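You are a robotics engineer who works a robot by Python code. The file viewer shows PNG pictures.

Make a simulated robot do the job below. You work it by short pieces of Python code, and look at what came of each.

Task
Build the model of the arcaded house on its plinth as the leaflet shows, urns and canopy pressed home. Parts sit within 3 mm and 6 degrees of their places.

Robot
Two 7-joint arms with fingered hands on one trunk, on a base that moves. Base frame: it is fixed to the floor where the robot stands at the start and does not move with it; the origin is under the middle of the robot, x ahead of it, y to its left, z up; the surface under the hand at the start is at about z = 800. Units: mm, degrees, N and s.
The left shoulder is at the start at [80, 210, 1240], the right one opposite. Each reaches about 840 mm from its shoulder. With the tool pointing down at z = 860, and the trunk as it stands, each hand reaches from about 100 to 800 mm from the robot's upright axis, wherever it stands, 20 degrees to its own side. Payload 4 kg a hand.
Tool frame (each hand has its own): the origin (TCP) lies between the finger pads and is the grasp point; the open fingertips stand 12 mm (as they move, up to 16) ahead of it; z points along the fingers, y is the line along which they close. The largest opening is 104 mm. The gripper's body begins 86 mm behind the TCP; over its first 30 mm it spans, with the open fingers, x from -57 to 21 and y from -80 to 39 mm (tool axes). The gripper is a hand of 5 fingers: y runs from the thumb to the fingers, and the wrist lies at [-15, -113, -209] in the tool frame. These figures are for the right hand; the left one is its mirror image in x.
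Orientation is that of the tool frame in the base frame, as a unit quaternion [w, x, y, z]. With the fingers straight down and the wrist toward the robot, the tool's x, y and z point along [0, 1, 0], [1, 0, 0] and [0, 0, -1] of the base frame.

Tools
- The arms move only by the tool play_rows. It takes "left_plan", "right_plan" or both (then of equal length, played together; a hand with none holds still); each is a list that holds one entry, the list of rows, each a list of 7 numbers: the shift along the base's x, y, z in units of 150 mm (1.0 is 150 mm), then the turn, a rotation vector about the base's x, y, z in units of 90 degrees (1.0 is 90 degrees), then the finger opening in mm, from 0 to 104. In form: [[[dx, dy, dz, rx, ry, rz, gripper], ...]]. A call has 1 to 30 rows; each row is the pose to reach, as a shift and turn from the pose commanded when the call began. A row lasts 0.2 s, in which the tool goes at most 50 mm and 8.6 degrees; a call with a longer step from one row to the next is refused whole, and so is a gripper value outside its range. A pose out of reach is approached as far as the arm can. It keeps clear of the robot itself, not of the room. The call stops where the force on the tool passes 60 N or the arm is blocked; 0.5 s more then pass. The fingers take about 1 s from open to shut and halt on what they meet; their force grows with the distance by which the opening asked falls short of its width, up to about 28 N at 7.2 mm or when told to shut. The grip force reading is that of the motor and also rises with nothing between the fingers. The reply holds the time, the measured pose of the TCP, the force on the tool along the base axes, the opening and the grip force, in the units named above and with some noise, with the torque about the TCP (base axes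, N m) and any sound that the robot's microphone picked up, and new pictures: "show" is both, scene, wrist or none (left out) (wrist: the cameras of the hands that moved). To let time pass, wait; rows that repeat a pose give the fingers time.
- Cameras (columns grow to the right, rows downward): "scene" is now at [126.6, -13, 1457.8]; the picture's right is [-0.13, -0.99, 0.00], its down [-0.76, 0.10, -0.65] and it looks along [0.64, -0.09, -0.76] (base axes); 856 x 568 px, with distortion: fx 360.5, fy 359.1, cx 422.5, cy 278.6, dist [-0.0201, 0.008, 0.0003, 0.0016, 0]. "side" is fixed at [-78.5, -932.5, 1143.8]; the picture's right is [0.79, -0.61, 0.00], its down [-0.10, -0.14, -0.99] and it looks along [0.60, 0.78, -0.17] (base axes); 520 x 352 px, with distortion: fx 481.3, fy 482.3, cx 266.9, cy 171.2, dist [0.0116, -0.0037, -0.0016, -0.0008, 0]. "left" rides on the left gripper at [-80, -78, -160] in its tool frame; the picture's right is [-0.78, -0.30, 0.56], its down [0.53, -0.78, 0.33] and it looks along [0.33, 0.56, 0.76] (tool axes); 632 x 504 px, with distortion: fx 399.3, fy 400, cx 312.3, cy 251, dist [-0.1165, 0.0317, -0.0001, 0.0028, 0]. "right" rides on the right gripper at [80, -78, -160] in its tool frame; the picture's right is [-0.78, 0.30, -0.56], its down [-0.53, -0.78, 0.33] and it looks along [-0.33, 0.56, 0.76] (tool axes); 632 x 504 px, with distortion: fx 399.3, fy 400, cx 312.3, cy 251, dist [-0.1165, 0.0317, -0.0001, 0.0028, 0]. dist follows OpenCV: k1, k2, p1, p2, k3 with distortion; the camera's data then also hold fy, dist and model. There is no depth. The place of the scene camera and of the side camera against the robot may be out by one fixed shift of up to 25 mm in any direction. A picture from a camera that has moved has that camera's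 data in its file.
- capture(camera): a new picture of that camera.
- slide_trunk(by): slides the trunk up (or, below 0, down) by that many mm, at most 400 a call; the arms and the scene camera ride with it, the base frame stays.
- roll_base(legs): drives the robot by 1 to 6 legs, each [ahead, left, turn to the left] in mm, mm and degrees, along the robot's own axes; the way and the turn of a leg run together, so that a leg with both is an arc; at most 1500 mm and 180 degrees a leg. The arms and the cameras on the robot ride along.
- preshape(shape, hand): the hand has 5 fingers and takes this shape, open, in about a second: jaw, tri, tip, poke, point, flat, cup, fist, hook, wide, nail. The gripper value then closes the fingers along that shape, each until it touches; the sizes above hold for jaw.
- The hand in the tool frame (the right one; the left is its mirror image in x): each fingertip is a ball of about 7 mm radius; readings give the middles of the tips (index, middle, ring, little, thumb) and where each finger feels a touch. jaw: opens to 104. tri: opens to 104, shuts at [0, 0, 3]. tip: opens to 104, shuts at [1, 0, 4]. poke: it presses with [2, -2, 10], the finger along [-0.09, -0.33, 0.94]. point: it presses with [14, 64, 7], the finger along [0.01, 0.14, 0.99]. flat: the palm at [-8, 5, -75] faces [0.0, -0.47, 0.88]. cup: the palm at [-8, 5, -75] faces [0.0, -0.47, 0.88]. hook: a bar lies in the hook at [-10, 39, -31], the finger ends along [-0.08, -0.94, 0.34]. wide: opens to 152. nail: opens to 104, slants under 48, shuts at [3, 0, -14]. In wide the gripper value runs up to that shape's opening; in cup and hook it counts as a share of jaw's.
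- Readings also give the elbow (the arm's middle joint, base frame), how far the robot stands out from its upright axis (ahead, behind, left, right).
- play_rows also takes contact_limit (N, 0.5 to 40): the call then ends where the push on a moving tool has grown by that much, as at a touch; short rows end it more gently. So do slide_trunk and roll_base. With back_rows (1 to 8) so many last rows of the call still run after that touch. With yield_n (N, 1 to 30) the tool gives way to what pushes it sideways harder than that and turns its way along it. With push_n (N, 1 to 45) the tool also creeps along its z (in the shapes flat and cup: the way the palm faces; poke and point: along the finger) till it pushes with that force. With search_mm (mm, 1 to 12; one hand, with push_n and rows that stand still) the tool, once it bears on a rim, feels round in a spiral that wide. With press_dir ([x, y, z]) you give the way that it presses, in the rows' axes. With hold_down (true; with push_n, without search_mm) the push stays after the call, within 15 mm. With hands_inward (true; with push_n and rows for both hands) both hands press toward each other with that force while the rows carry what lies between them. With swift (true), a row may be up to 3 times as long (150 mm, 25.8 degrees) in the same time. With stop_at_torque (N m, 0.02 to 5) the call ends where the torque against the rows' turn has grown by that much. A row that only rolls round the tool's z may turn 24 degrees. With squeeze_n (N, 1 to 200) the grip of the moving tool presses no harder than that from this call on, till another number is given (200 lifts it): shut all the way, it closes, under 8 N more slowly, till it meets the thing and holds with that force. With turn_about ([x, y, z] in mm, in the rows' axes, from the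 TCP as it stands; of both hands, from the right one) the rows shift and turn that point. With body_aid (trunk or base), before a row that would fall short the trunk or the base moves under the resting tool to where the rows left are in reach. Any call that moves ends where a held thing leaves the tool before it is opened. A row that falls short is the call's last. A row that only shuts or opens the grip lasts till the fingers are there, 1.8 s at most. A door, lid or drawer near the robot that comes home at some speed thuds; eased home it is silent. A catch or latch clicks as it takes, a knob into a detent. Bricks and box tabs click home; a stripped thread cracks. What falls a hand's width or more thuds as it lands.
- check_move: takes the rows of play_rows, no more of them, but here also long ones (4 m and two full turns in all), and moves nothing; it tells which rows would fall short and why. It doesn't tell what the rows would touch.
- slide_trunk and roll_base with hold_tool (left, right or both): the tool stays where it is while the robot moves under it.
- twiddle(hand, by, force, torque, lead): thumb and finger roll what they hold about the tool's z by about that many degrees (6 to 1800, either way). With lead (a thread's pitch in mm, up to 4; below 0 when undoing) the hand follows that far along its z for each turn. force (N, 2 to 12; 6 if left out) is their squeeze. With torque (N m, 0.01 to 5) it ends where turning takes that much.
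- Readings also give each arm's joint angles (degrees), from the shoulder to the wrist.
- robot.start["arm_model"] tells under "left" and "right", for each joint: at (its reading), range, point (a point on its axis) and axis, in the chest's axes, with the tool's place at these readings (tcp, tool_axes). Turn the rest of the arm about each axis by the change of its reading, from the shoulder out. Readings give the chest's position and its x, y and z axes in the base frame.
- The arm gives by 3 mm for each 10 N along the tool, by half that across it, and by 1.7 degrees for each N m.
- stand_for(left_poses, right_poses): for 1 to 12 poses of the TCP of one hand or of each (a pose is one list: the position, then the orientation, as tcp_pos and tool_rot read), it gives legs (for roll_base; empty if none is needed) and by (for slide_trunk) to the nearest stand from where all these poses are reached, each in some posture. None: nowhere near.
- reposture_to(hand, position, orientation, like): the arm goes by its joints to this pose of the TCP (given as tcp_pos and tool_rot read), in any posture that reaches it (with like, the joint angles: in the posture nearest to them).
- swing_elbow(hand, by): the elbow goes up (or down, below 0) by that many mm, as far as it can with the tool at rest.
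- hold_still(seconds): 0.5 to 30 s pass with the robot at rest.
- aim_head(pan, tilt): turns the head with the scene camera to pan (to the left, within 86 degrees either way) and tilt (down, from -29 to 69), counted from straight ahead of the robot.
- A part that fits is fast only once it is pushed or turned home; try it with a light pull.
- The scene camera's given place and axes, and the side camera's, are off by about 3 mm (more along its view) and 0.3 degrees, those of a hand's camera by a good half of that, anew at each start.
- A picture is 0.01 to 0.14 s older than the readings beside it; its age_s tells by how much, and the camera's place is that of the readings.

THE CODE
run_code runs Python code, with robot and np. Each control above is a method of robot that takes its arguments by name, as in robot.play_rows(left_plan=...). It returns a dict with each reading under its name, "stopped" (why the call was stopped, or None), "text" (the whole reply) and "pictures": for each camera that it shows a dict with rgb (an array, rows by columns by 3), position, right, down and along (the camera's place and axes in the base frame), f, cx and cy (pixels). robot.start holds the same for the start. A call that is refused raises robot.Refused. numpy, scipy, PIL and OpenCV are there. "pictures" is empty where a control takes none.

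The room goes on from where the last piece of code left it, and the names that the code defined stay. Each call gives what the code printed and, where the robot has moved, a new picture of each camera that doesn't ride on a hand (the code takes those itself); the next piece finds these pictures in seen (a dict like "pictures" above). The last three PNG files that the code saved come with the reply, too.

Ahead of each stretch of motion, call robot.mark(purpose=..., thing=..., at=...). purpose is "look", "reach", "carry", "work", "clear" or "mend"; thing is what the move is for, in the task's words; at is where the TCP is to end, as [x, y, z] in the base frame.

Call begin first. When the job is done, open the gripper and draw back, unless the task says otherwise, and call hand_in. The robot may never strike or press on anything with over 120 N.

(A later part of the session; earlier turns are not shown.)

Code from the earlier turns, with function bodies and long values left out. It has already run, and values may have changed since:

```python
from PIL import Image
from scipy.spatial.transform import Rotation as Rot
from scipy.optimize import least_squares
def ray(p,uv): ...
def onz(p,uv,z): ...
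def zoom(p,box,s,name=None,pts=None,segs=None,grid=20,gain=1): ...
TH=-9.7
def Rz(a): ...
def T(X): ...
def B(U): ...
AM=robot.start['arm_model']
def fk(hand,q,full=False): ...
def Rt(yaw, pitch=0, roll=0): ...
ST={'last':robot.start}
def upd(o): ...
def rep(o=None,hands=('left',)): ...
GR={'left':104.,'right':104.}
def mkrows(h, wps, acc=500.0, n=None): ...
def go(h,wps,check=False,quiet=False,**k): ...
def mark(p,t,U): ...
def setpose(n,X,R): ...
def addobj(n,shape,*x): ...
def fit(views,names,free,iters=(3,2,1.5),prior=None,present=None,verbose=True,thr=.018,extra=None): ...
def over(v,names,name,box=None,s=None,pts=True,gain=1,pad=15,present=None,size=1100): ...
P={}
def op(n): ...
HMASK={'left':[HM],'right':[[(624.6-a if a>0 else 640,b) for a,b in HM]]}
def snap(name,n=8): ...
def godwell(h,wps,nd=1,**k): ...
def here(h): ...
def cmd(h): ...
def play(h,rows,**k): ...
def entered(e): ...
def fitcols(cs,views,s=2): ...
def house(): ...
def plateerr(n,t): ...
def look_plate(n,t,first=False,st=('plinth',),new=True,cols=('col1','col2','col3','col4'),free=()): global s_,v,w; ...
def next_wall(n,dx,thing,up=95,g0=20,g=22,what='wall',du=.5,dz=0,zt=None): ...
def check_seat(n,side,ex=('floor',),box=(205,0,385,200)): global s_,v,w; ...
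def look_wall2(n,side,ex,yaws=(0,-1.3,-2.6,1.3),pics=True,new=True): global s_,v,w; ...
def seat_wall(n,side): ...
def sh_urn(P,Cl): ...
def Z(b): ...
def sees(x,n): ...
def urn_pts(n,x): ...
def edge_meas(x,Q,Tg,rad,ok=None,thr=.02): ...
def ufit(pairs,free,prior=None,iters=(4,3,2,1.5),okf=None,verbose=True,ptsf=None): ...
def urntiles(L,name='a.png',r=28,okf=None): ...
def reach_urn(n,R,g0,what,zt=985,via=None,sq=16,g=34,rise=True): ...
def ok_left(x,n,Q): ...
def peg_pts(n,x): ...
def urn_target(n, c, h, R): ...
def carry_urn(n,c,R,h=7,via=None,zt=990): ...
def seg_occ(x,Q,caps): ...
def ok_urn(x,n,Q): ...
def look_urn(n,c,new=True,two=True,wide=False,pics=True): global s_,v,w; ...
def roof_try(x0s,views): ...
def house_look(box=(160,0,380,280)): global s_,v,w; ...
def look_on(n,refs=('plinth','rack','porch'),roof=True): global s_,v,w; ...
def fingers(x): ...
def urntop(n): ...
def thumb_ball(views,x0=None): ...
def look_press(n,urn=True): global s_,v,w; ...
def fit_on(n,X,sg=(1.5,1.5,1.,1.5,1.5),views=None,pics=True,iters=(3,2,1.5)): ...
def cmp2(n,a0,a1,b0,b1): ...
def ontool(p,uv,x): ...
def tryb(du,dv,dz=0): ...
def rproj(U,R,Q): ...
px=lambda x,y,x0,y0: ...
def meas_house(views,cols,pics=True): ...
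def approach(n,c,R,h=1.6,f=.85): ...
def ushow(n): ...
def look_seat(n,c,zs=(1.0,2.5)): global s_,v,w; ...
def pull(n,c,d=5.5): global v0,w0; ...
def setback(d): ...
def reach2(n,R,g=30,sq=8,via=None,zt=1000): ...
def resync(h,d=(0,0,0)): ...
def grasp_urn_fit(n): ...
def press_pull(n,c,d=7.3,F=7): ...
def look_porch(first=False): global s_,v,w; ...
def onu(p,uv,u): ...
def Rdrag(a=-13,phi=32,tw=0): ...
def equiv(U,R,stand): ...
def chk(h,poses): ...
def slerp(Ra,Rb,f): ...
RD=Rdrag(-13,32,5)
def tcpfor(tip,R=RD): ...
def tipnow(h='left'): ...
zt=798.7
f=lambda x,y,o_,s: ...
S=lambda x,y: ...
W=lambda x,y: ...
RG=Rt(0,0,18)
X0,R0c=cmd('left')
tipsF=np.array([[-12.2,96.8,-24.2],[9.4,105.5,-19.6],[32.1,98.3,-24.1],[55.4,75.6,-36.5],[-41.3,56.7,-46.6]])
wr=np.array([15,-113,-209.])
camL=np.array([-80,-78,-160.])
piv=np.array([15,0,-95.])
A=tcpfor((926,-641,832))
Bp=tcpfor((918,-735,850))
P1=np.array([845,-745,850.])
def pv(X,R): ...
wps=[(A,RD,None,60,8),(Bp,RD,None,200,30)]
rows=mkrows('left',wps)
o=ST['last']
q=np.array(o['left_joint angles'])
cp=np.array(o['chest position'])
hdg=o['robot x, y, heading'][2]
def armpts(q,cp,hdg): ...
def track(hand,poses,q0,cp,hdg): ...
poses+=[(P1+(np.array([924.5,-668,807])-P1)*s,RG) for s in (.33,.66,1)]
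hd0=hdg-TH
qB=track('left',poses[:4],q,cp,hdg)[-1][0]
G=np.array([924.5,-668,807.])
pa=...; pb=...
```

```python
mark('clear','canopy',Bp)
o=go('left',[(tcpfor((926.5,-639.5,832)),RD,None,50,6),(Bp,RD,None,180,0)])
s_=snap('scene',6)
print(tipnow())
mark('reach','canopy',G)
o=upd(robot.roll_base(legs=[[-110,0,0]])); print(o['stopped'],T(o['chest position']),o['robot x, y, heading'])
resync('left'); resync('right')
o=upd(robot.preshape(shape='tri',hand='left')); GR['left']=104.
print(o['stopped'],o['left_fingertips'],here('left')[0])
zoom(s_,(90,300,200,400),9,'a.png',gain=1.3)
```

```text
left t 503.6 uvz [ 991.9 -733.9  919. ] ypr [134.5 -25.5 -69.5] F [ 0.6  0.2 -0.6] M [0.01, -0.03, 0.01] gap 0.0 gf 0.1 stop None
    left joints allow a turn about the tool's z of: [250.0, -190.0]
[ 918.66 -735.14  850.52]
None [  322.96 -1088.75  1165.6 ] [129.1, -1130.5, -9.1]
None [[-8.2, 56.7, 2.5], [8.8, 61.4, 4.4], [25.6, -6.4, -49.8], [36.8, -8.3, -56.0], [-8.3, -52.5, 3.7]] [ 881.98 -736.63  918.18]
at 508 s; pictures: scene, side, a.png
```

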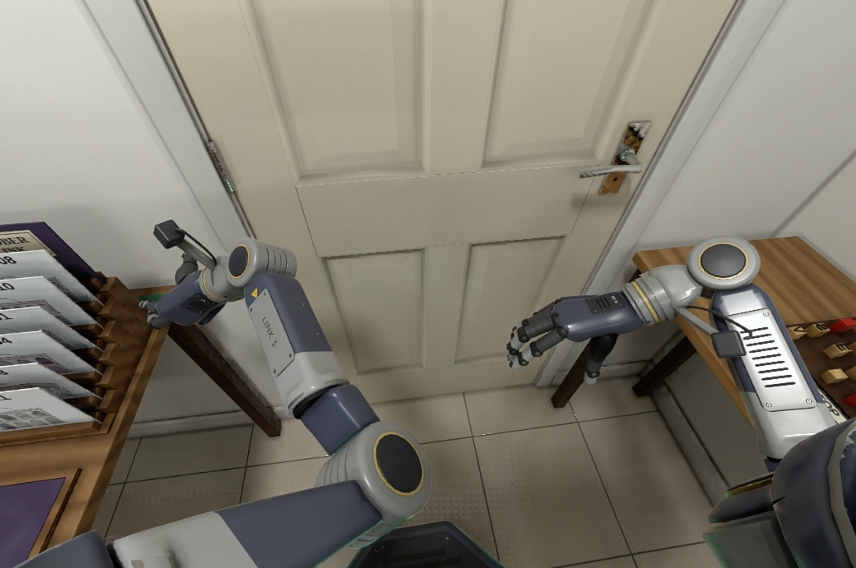

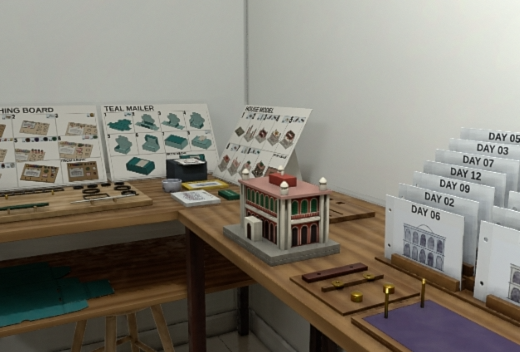

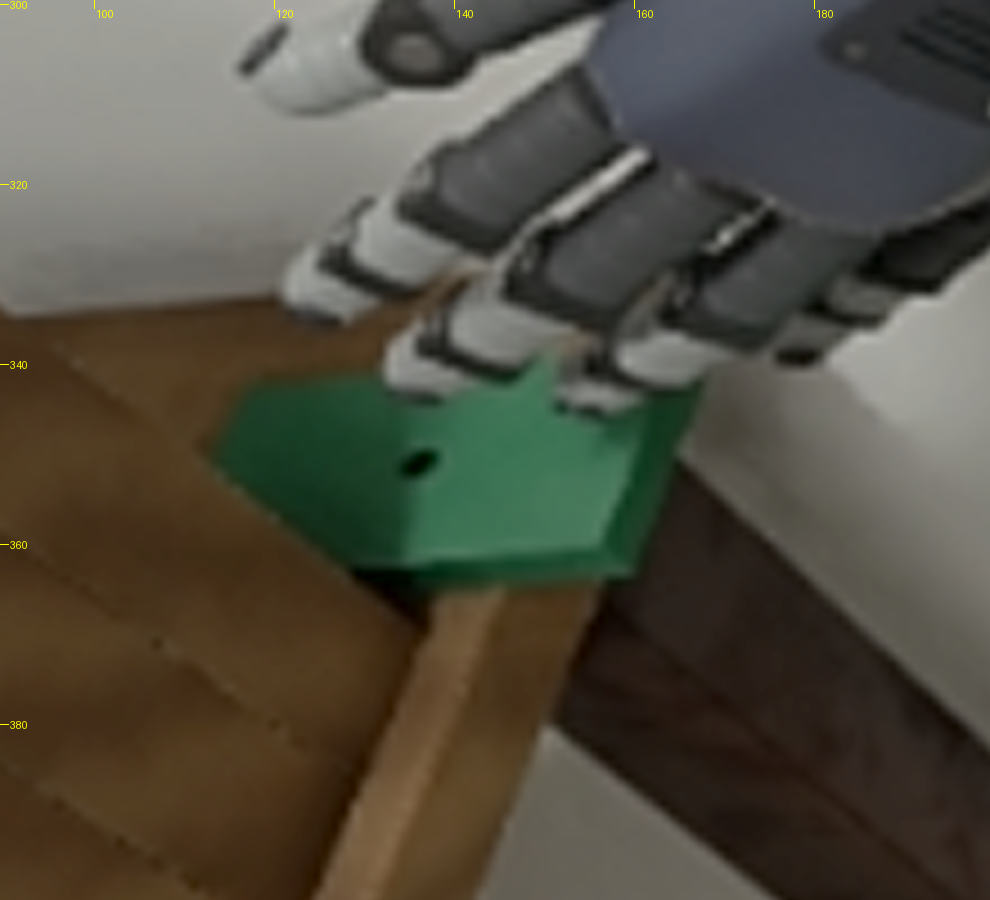

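```python
o=ST['last']; X0,R0c=cmd('left')
tipsT=np.array([[-8.2,57,2.5],[8.8,61,4.4],[25.6,-6.4,-49.8],[36.8,-8.3,-56],[-5,-58,3.7],[55,25,-55],[55,-10,-95],[45,-40,-110],[0,68,-45]])
P2=np.array([912,-712,842.]); pa=pv(X0,R0c); pb=pv(P2,RG); wps=[]
for s in (.25,.5,.75,1):
    R=slerp(R0c,RG,s); p=pa+(pb-pa)*s+np.array([-12,-10,0])*np.sin(np.pi*s); wps.append((p-Rz(-TH)@R@piv,R,104-42*s,220,30))
rows=mkrows('left',wps); print(len(rows))
for r in rows[::2].tolist()+[rows[-1]]:
    r=np.array(r); X=X0+T(r[:3]*150); R=Rz(-TH)@Rot.from_rotvec(r[3:6]*np.pi/2).as_matrix()@R0c
    t=X+tipsT@R.T
    print('tips umax %.0f umin %.0f vmax %.0f zmin %.0f'%(t[:,0].max(),t[:,0].min(),t[:,1].max(),t[:,2].min()),'wr',np.round(X+R@wr),'cam',np.round(X+R@camL))
print(robot.check_move(left_plan=[rows.tolist()])['text'][:200])
```

```text
23
tips umax 923 umin 806 vmax -694 zmin 878 wr [ 789. -932. 1018.] cam [ 807. -833. 1069.]
tips umax 929 umin 809 vmax -696 zmin 877 wr [ 779. -931. 1006.] cam [ 821. -844. 1063.]
tips umax 932 umin 807 vmax -700 zmin 879 wr [ 769. -926.  997.] cam [ 837. -857. 1054.]
tips umax 929 umin 807 vmax -702 zmin 882 wr [ 760. -917.  992.] cam [ 847. -867. 1045.]
tips umax 924 umin 803 vmax -705 zmin 871 wr [ 750. -900.  990.] cam [ 852. -876. 1031.]
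tips umax 940 umin 805 vmax -711 zmin 854 wr [ 746. -884.  991.] cam [ 855. -884. 1017.]
tips umax 950 umin 808 vmax -711 zmin 842 wr [ 744. -861.  997.] cam [ 854. -884. 1005.]
tips umax 960 umin 817 vmax -705 zmin 832 wr [ 748. -836. 1005.] cam [ 850. -881.  992.]
tips umax 965 umin 829 vmax -697 zmin 827 wr [ 757. -815. 1015.] cam [ 846. -875.  982.]
tips umax 971 umin 846 vmax -685 zmin 830 wr [ 773. -789. 1030.] cam [ 841. -860.  976.]
tips umax 978 umin 855 vmax -678 zmin 835 wr [ 791. -769. 1042.] cam [ 836. -844.  971.]
tips umax 980 umin 854 vmax -677 zmin 837 wr [ 799. -762. 1045.] cam [ 834. -838.  969.]
tips umax 980 umin 854 vmax -677 zmin 837 wr [ 799. -762. 1045.] cam [ 834. -838.  969.]
every row is in reach
left fingertips at the last pose, as now bent (base frame): [[833.0, -872.0, 836.0], [838.0, -855.0, 841.0], [773.0, -847.0, 902.0], [773.0, -839.0, 912.0], [720.0, -846.0, 840.0
at 510 s; pictures: scene, side
```

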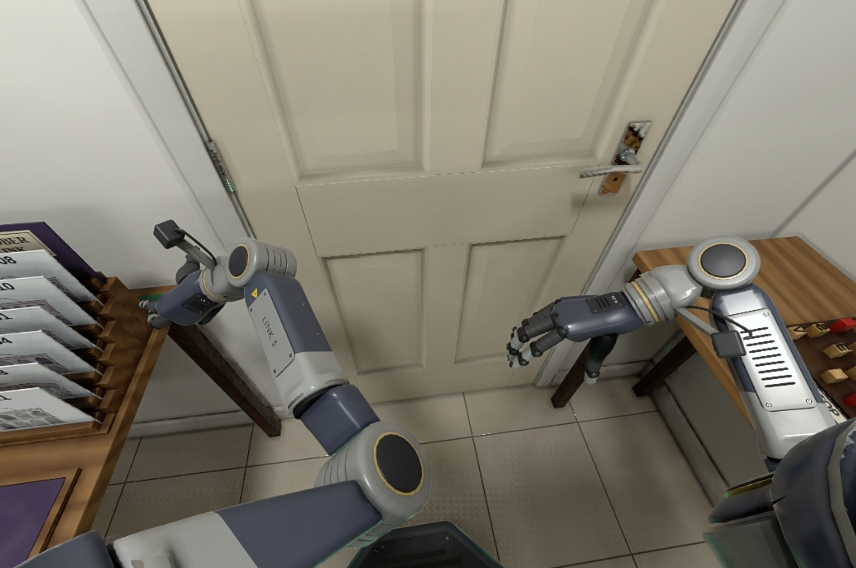

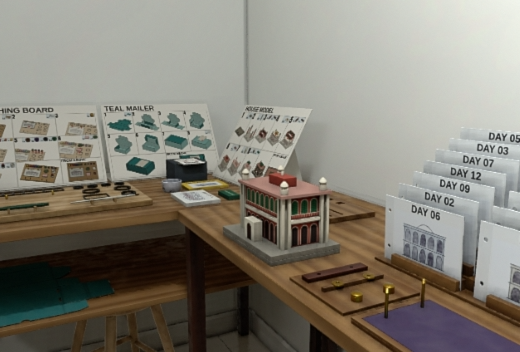

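```python
P2=np.array([906,-708,840.]); pb=pv(P2,RG); wps=[]
for s in (.25,.5,.75,1):
    R=slerp(R0c,RG,s); p=pa+(pb-pa)*s+np.array([-12,-10,0])*np.sin(np.pi*s); wps.append((p-Rz(-TH)@R@piv,R,104-44*s,220,30))
o=godwell('left',wps,1)
print(o['left_fingertips'],o['left_joint angles'],T(o['left_elbow']))
v=snap('left',8); s_=snap('scene',8); w=snap('right',8)
Image.fromarray(v['rgb']).resize((1264,1008),Image.BICUBIC).save('b.png')
zoom(s_,(80,220,260,360),6,'a.png',gain=1.3); zoom(w,(330,10,480,130),7,'c.png',gain=1.3)
```

```text
left t 517.4 uvz [ 905.5 -708.   839.1] ypr [-0.1 -0.1 18.1] F [ 0.5  1.1 -0.5] M [0.02, -0.02, -0.01] gap 59.2 gf 0.0 stop None
    left joints allow a turn about the tool's z of: [100.0, -130.0]
[[-8.7, 37.8, 4.1], [10.0, 36.8, 4.4], [25.0, -7.2, -55.9], [35.8, -8.4, -61.6], [0.1, -38.5, 3.5]] [-10.9, 39.0, 42.6, 82.1, -18.0, -71.0, -41.4] [ 570.76 -921.1   920.6 ]
at 522 s; pictures: scene, side, b.png, a.png, c.png
```

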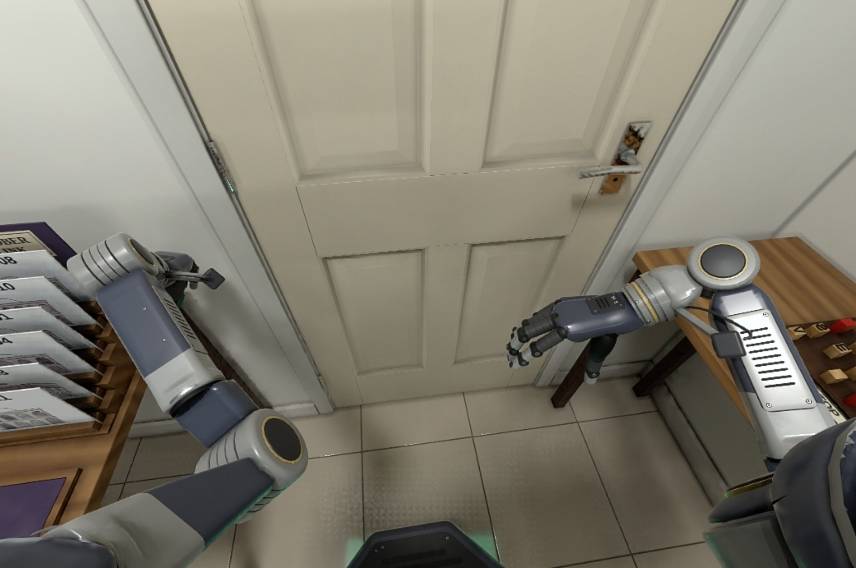

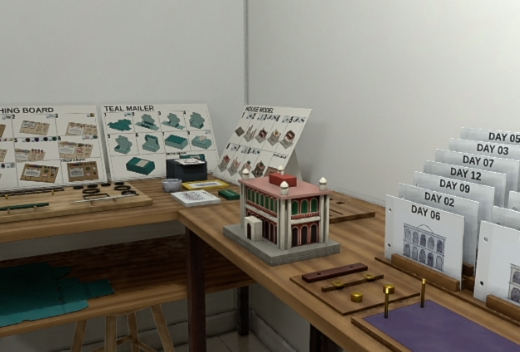

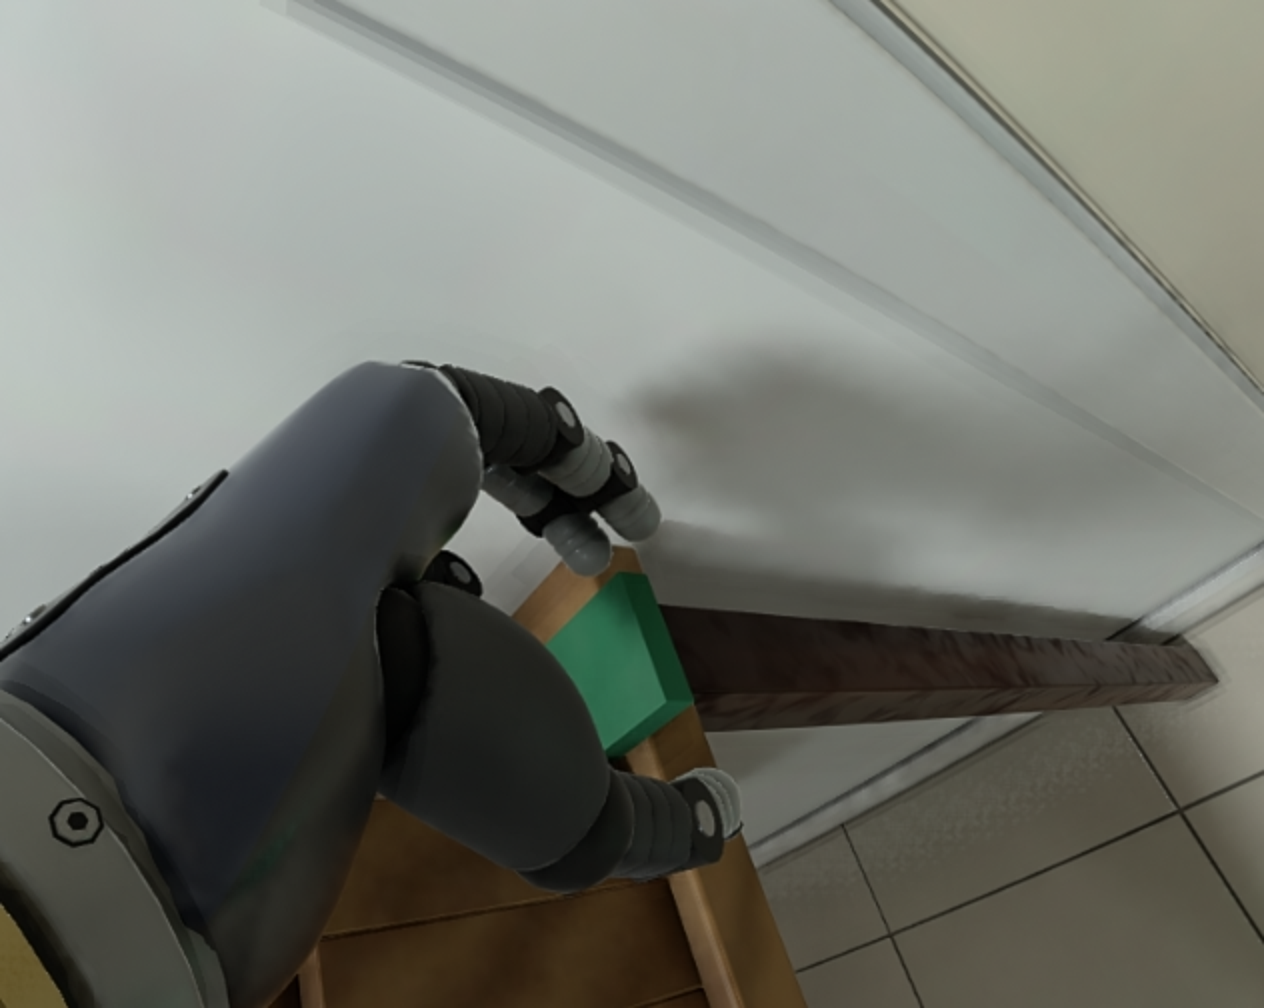

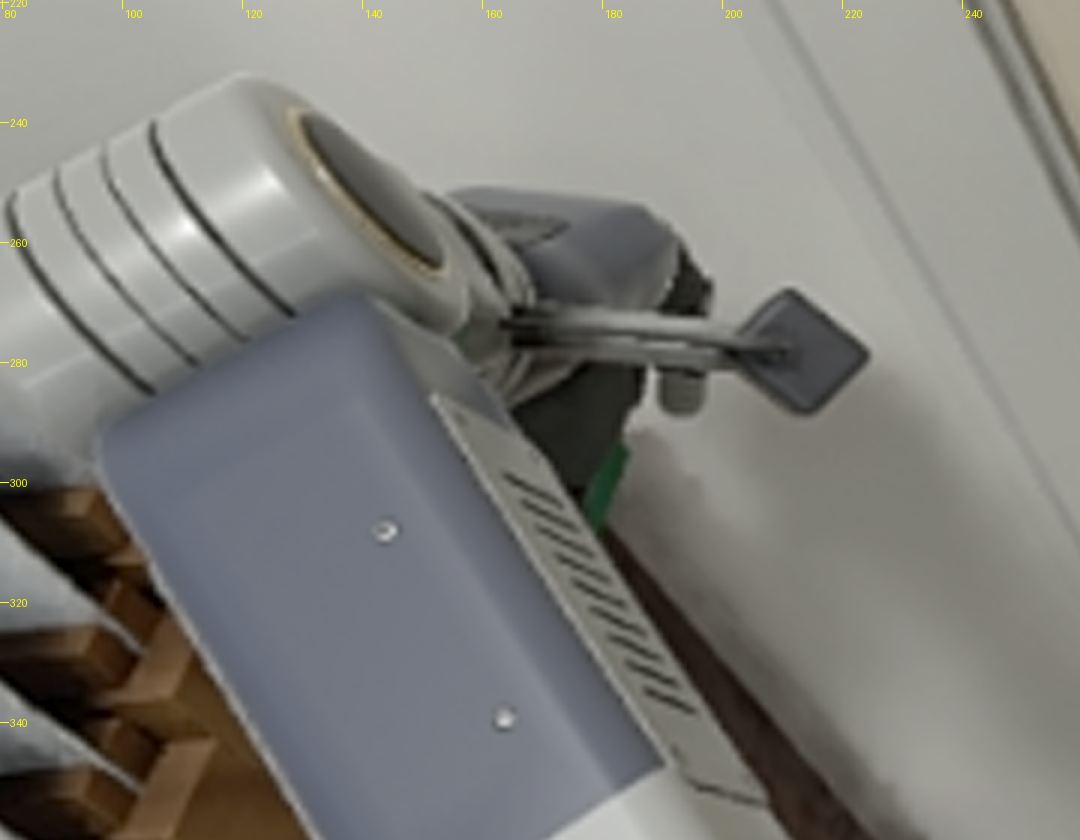

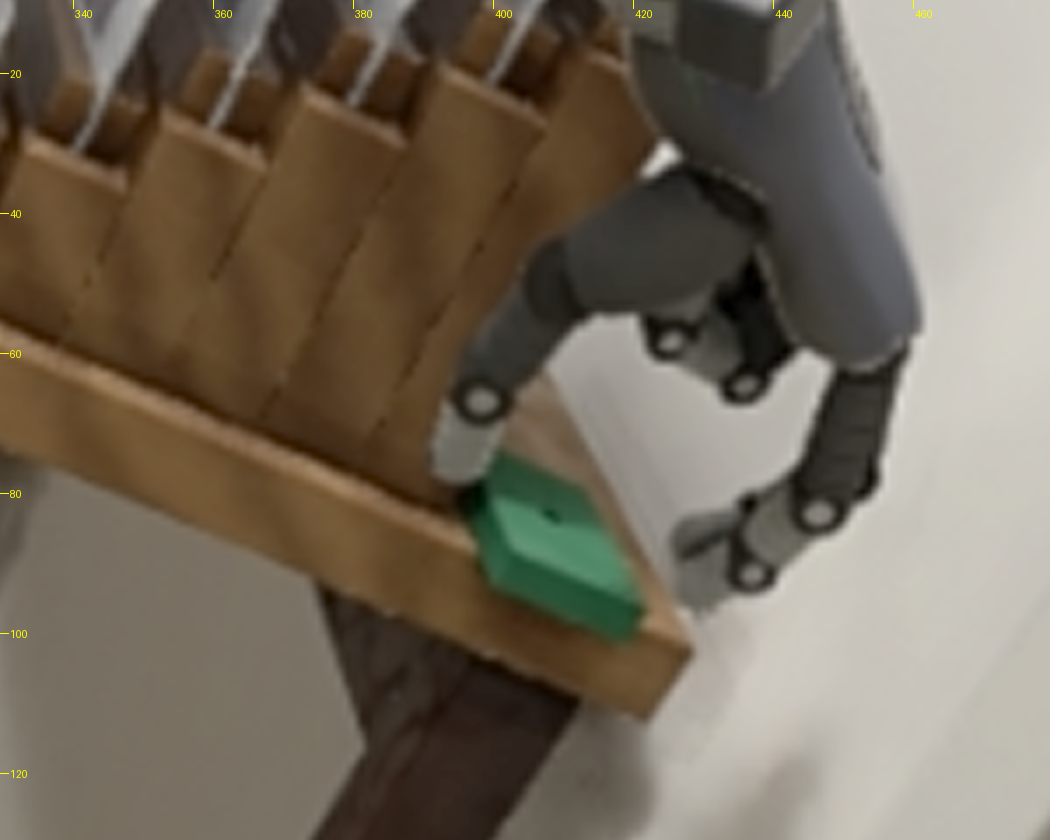

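```python
P.update(ca_u=22.6,ca_v=42.,ca_h=10.7)
def sh_can(P,Cl):
    a,b,h=P['ca_u'],P['ca_v'],P['ca_h']; E=[]
    A=np.array
    for y in (-b,b):
        for z in (-h,0): E.append((A([-a,y,z]),A([a,y,z])))
    for x in (-a,a):
        for z in (-h,0): E.append((A([x,-b,z]),A([x,b,z])))
        for y in (-b,b): E.append((A([x,y,-h]),A([x,y,0.])))
    return E,[((-a,-b,-h),(a,b,0))]
addobj('can',sh_can,924.5,-639,809.5,2,0,0)
print({k:P[k] for k in P if k.startswith('can')})
zoom(v,(260,260,380,400),8,'a.png',grid=10,gain=1.4)
print(type(HMASK),{k:len(x) for k,x in HMASK.items()},v.get('present'),v['mask'][:2])
```

```text
{'can.u': 924.5, 'can.v': -639.0, 'can.z': 809.5, 'can.yaw': 2.0, 'can.a': 0.0, 'can.b': 0.0}
<class 'dict'> {'left': 1, 'right': 1} ['plinth', 'rack', 'col1', 'col2', 'col3', 'col4', 'S1', 'L1', 'S2', 'L2', 'S3', 'L3', 'S4', 'L4', 'roof', 'floor', 'porch', 'uA', 'uB', 'uC', 'uD'] [[(0, 170), (215, 178), (247, 222), (243, 283), (277, 318), (307, 368), (307, 425), (277, 440), (200, 415), (170, 504), (0, 504)]]
at 522 s; pictures: a.png
```

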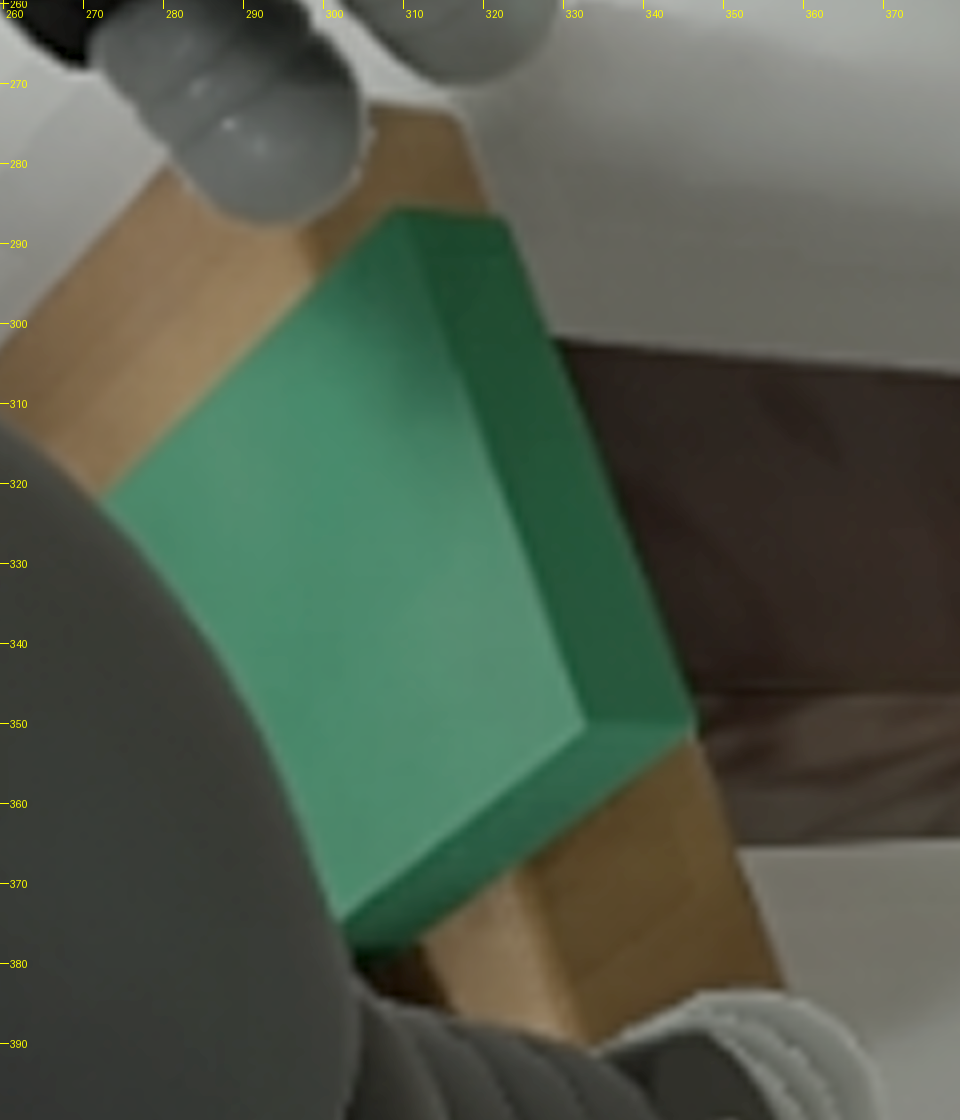

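```python
L=lambda x,y:f(x,y,(260,260),8)
for z in (809,809.5,810.5):
    print(z,np.round(onz(v,[L(400,205),L(587,722),L(103,497),L(340,918)],z),1).tolist())
print('bot',np.round(onz(v,[L(507,216),L(700,729),L(525,865),L(400,947)],zt),1).tolist())
print('table edge',np.round(onz(v,[L(300,235),L(525,870),L(580,1040),L(165,170),L(0,345)],zt),1).tolist())
print(v['tcp'],v['raw'],cmd('left')[0])
```

```text
809 [[952.3, -679.2, 809.0], [906.9, -679.4, 809.0], [952.8, -632.8, 809.0], [906.8, -646.9, 809.0]]
809.5 [[951.9, -679.7, 809.5], [906.7, -679.9, 809.5], [952.4, -633.4, 809.5], [906.5, -647.5, 809.5]]
810.5 [[951.2, -680.7, 810.5], [906.2, -680.8, 810.5], [951.6, -634.7, 810.5], [906.0, -648.6, 810.5]]
bot [[951.8, -680.2, 798.7], [905.9, -680.1, 798.7], [905.7, -657.8, 798.7], [906.5, -640.9, 798.7]]
table edge [[965.9, -656.5, 798.7], [905.3, -657.6, 798.7], [891.5, -657.3, 798.7], [982.9, -641.9, 798.7], [983.5, -610.6, 798.7]]
[ 905.9  -708.19  839.63] [ 905.85 -708.5   839.22] [ 906. -708.  840.]
at 522 s; pictures: none, as the robot has not moved
```

```python
def onv(p,uv,vv):
    d=ray(p,uv); t=(vv-p['position'][1])/d[:,1]; return p['position']+d*t[:,None]
W=lambda x,y:f(x,y,(330,10),7)
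print('MCP',onv(w,[W(921,328)],-735),onv(w,[W(921,328)],-705))
print('PIP',onv(w,[W(880,480)],-705),onv(w,[W(843,522)],-730))
print('idx tip',onv(w,[W(703,583)],-715),'expected',v['tcp']+v['Rt']@np.array([-8.7,37.8,4.1]))
print('thumb',onv(w,[W(463,455)],-707),'expected',v['tcp']+v['Rt']@np.array([0,-38.5,3.5]))
print('table corner',onv(w,[W(693,652)],-656))
```

```text
MCP [[ 945.14 -735.    918.91]] [[ 960.56 -705.    913.67]]
PIP [[ 975.64 -705.    875.85]] [[ 960.23 -730.    868.18]]
idx tip [[ 943.43 -715.    834.58]] expected [ 943.68 -715.24  833.  ]
thumb [[ 868.26 -707.    836.21]] expected [ 867.39 -707.07  836.33]
table corner [[ 982.52 -656.    798.26]]
at 522 s; pictures: none, as the robot has not moved
```

```python
setpose('can',np.array([929.0,-638.2,809.7]),Rz(0.4))
print({k:round(P[k],1) for k in P if k.startswith('can')})
mark('reach','canopy',(919,-669,808.5))
o=go('left',[((919,-692,822),RG,72,60,12),((919,-669,808.6),RG,72,60,0)],contact_limit=2.5)
print(o['left_fingertips'])
v=snap('left',8); w=snap('right',8)
zoom(v,(230,200,420,440),4.5,'a.png',gain=1.4); zoom(w,(360,20,480,130),9,'c.png',gain=1.3)
```

```text
{'can.u': 929.0, 'can.v': -638.2, 'can.z': 809.7, 'can.yaw': 0.4, 'can.a': 0.0, 'can.b': 0.0}
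left t 524.5 uvz [ 920.3 -666.9  810.3] ypr [-0.1 -0.1 17.9] F [-0.1  0.5  0.2] M [-0.01, 0.03, -0.01] gap 69.7 gf 0.0 stop None
    left joints allow a turn about the tool's z of: [80.0, -120.0]
[[-9.2, 42.8, 3.9], [8.9, 42.5, 3.6], [25.0, -7.2, -55.9], [35.8, -8.4, -61.6], [0.4, -43.2, 2.6]]
at 528 s; pictures: scene, side, a.png, c.png
```

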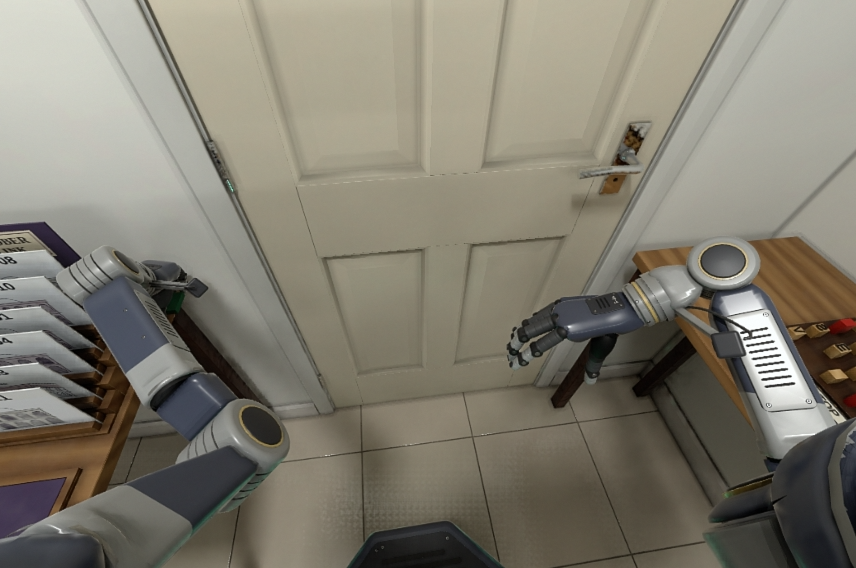

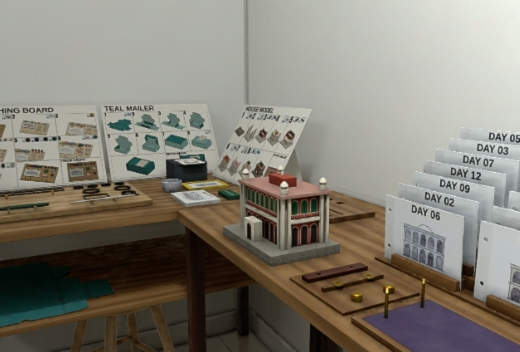

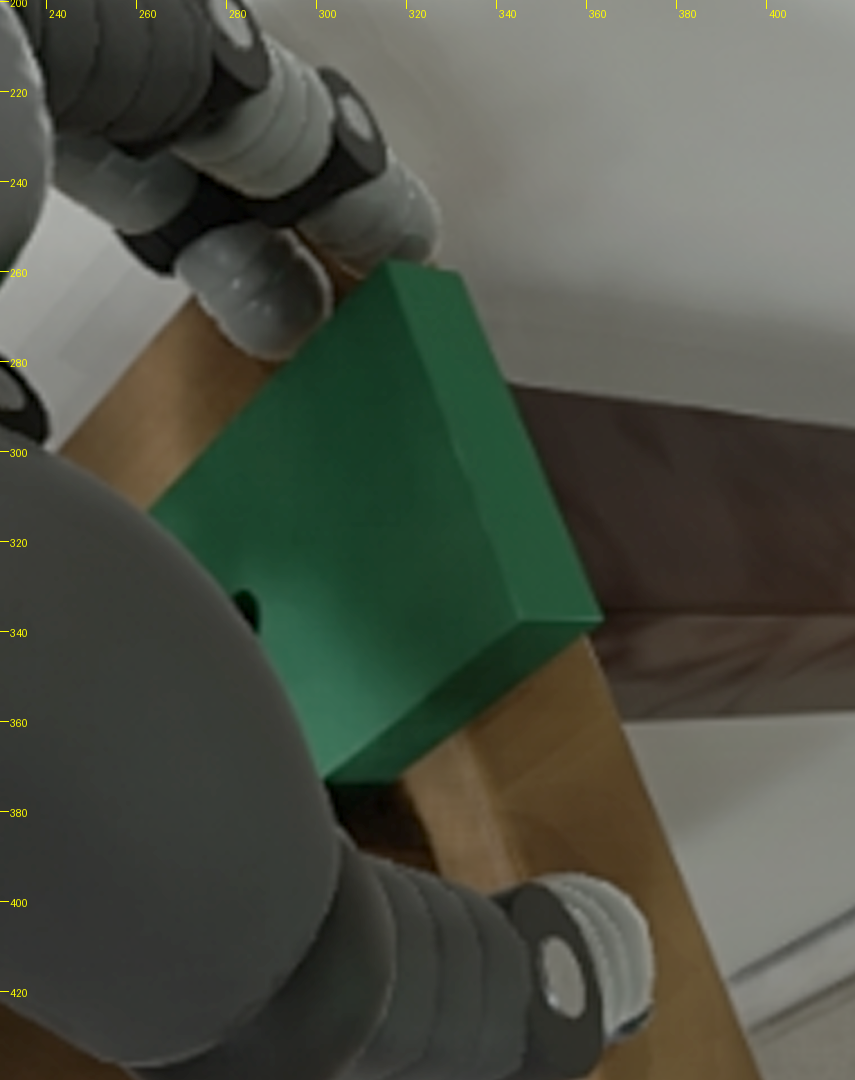

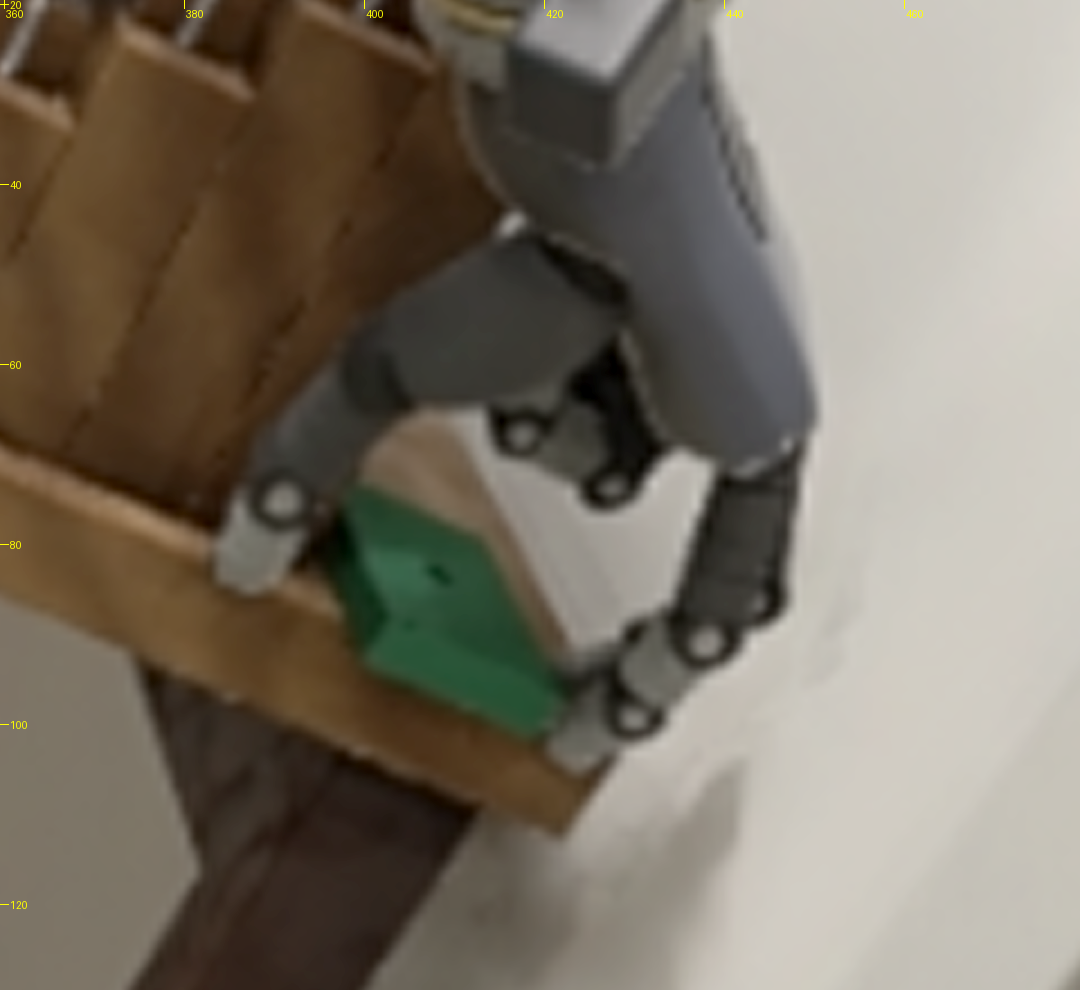

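```python
v['mask']=[[(0,170),(215,178),(250,190),(290,195),(332,240),(328,256),(312,258),(300,275),(285,284),(262,265),(243,283),(265,310),(290,340),(304,372),(310,388),(360,390),(380,420),(370,440),(200,440),(170,504),(0,504)]]
v['present']=['can']
sd=fit([v],['can'],['can.u','can.v','can.z','can.yaw','ca_h'],iters=(4,3,2,1.5),prior={'can.z':(809.7,2),'ca_h':(10.8,1)},present=['can'])
print({k:round(P[k],2) for k in P if k.startswith('can') or k.startswith('ca_')},v['tcp'])
over(v,['can'],'a.png',box=(240,235,380,395),s=6,gain=1.4,present=['can'])
Xc,Rc=op('can'); print(Xc)
t=v['tcp']+np.array(o['left_fingertips'])@v['Rt'].T; print(np.round(t-Xc,1))
```

```text
n 151 mad 0.11 can.u 927.61(0.32); can.v -639.79(0.42); can.z 812.03(0.46); can.yaw 0.01(0.18); ca_h 11.66(0.16)
{'ca_u': 22.6, 'ca_v': 42.0, 'ca_h': 11.66, 'can.u': 927.61, 'can.v': -639.79, 'can.z': 812.03, 'can.yaw': 0.01, 'can.a': 0.0, 'can.b': 0.0} [ 919.48 -668.25  809.14]
Traceback (most recent call last):
  File "code267", line 6, in <module>
    Xc,Rc=op('can'); print(Xc)
    ^^^^^
ValueError: too many values to unpack (expected 2)
at 528 s; pictures: a.png
```

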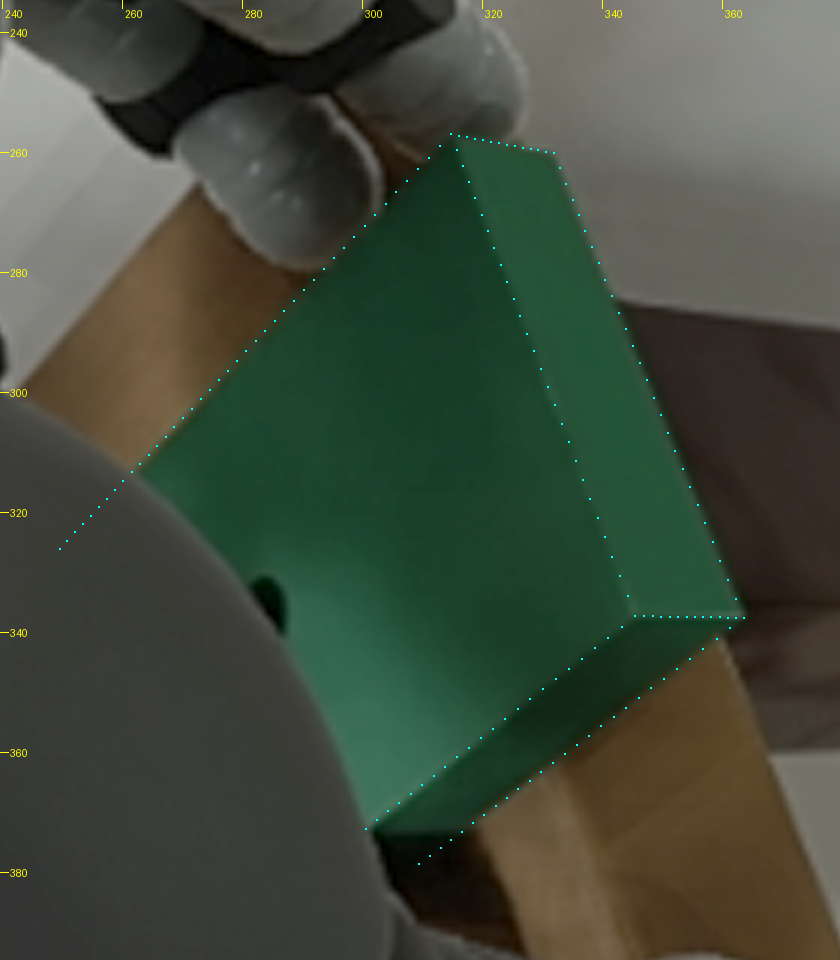

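```python
rows=[np.r_[B((du,-0.3,dz))/150,0,0,0,g] for du,dz,g in [(1.5,-.3,65),(3,-.6,58),(4.5,-.7,52),(5,-.7,47),(5,-.7,42)]]+[np.r_[B((5,-.3,-.7))/150,0,0,0,30]]*3
o=play('left',rows,squeeze_n=14); rep(o)
print(o['left_fingertips'])
v=snap('left',8); w=snap('right',8)
zoom(v,(230,200,420,440),4.5,'a.png',gain=1.4); zoom(w,(360,20,480,130),9,'c.png',gain=1.3)
```

```text
left t 531.9 uvz [ 925.4 -668.6  809.5] ypr [-0.1 -0.1 18. ] F [0.4 0.6 1.3] M [0.02, -0.01, -0.03] gap 40.9 gf 14.0 stop None
    left joints allow a turn about the tool's z of: [80.0, -120.0] / left_mean force: [0.1, 0.26, 0.3] / left_touch: [[-9.4, 24.3, 4.2], [8.6, 24.8, 3.6], -, -, [0.6, -22.2, 2.6]]
[[-9.3, 28.9, 4.1], [7.6, 29.6, 4.0], [25.2, -7.2, -63.2], [36.4, -7.4, -68.0], [0.3, -27.5, 3.1]]
at 535 s; pictures: scene, side, a.png, c.png
```

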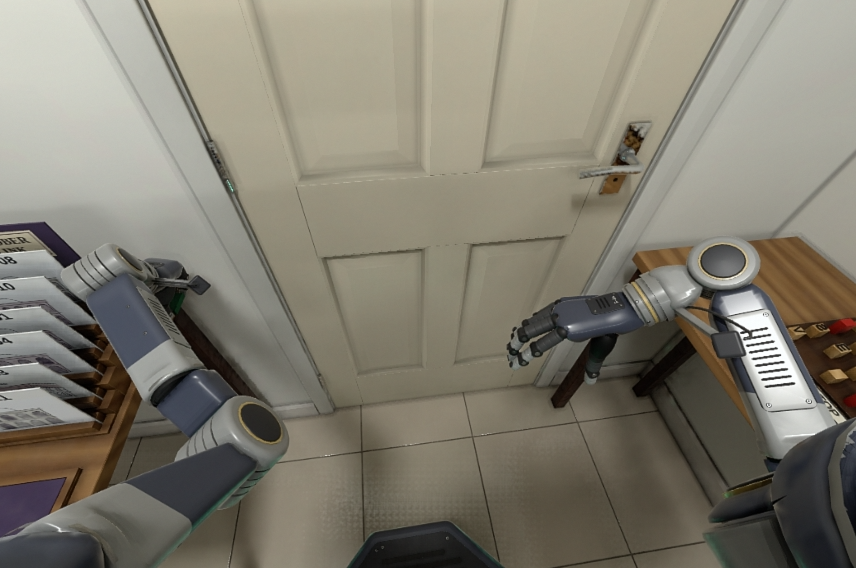

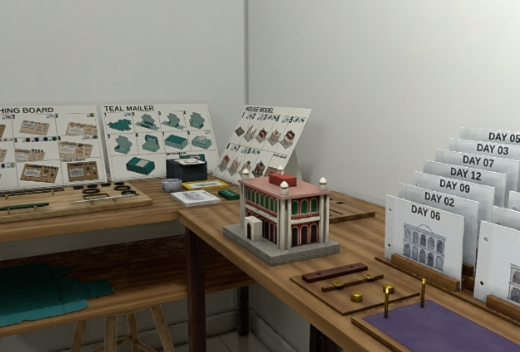

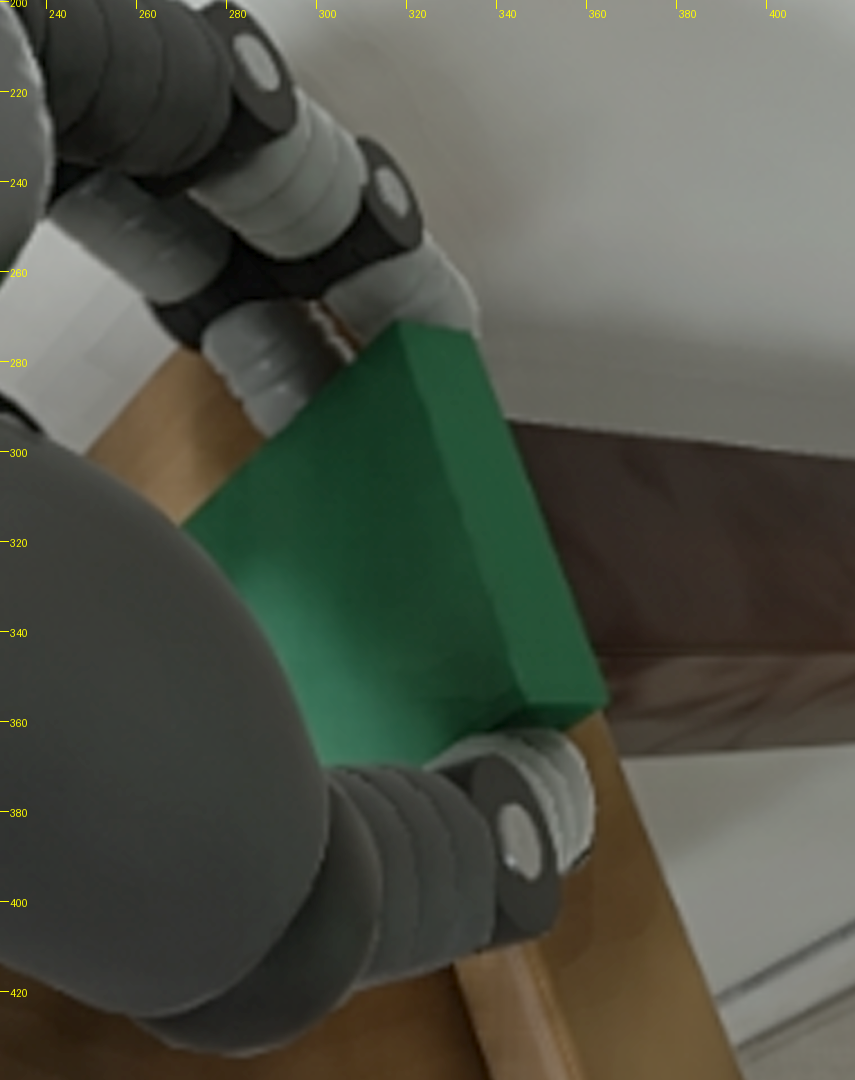

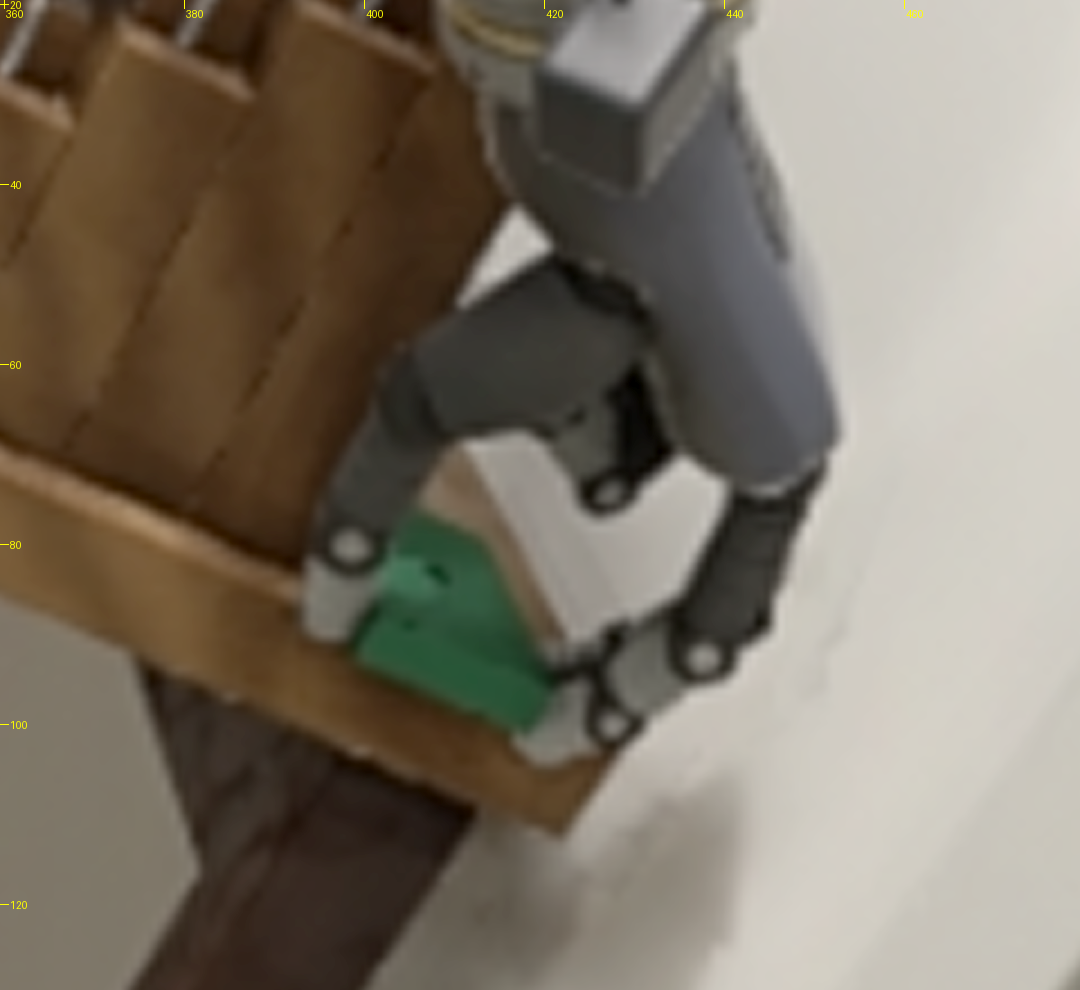

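```python
MK=[[(0,170),(215,178),(250,190),(295,205),(340,262),(338,273),(316,268),(306,279),(288,294),(262,278),(243,286),(268,312),(292,342),(303,368),(322,368),(345,358),(366,368),(366,400),(340,425),(280,440),(200,440),(170,504),(0,504)]]
v['mask']=MK; v['present']=['can']; vG=v
P['can.u']=926.5; P['ca_h']=11.8
sd=fit([v],['can'],['can.u','can.v','can.z','can.yaw'],iters=(4,3,2,1.5),prior={'can.z':(811.5,2)},present=['can'])
print({k:round(P[k],2) for k in P if k.startswith('can') or k.startswith('ca_')},v['tcp'])
over(v,['can'],'a.png',box=(240,235,380,395),s=6,gain=1.4,present=['can'])
mark('carry','canopy',(571,-87,1005))
o=go('left',[((925,-670,817),RG,None,40,4),((925,-722,822),RG,None,90,12),((880,-745,850),RG,None,120,0)])
print(o['left_fingertips'])
v=snap('left',8); v['mask']=MK; v['present']=['can']
zoom(v,(230,200,420,440),4.5,'b.png',gain=1.4)
```

```text
n 104 mad 0.09 can.u 926.43(0.47); can.v -638.86(0.56); can.z 811.93(0.65); can.yaw -1.89(0.27)
{'ca_u': 22.6, 'ca_v': 42.0, 'ca_h': 11.8, 'can.u': 926.43, 'can.v': -638.86, 'can.z': 811.93, 'can.yaw': -1.89, 'can.a': 0.0, 'can.b': 0.0} [ 924.63 -669.23  808.4 ]
left t 537.0 uvz [ 879.6 -744.3  849.5] ypr [-0.1 -0.1 18. ] F [ 0.5  0.1 -0.5] M [0.0, 0.0, 0.05] gap 40.6 gf 13.9 stop None
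    left joints allow a turn about the tool's z of: [140.0, -160.0] / left_touch: [[-9.2, 23.9, 4.2], [9.3, 24.5, 3.8], -, -, [-1.0, -21.7, 2.5]]
[[-9.3, 28.9, 4.1], [8.7, 29.0, 3.8], [24.7, -4.5, -66.6], [36.5, -6.1, -70.0], [-1.4, -26.2, 3.6]]
at 539 s; pictures: scene, side, a.png, b.png
```

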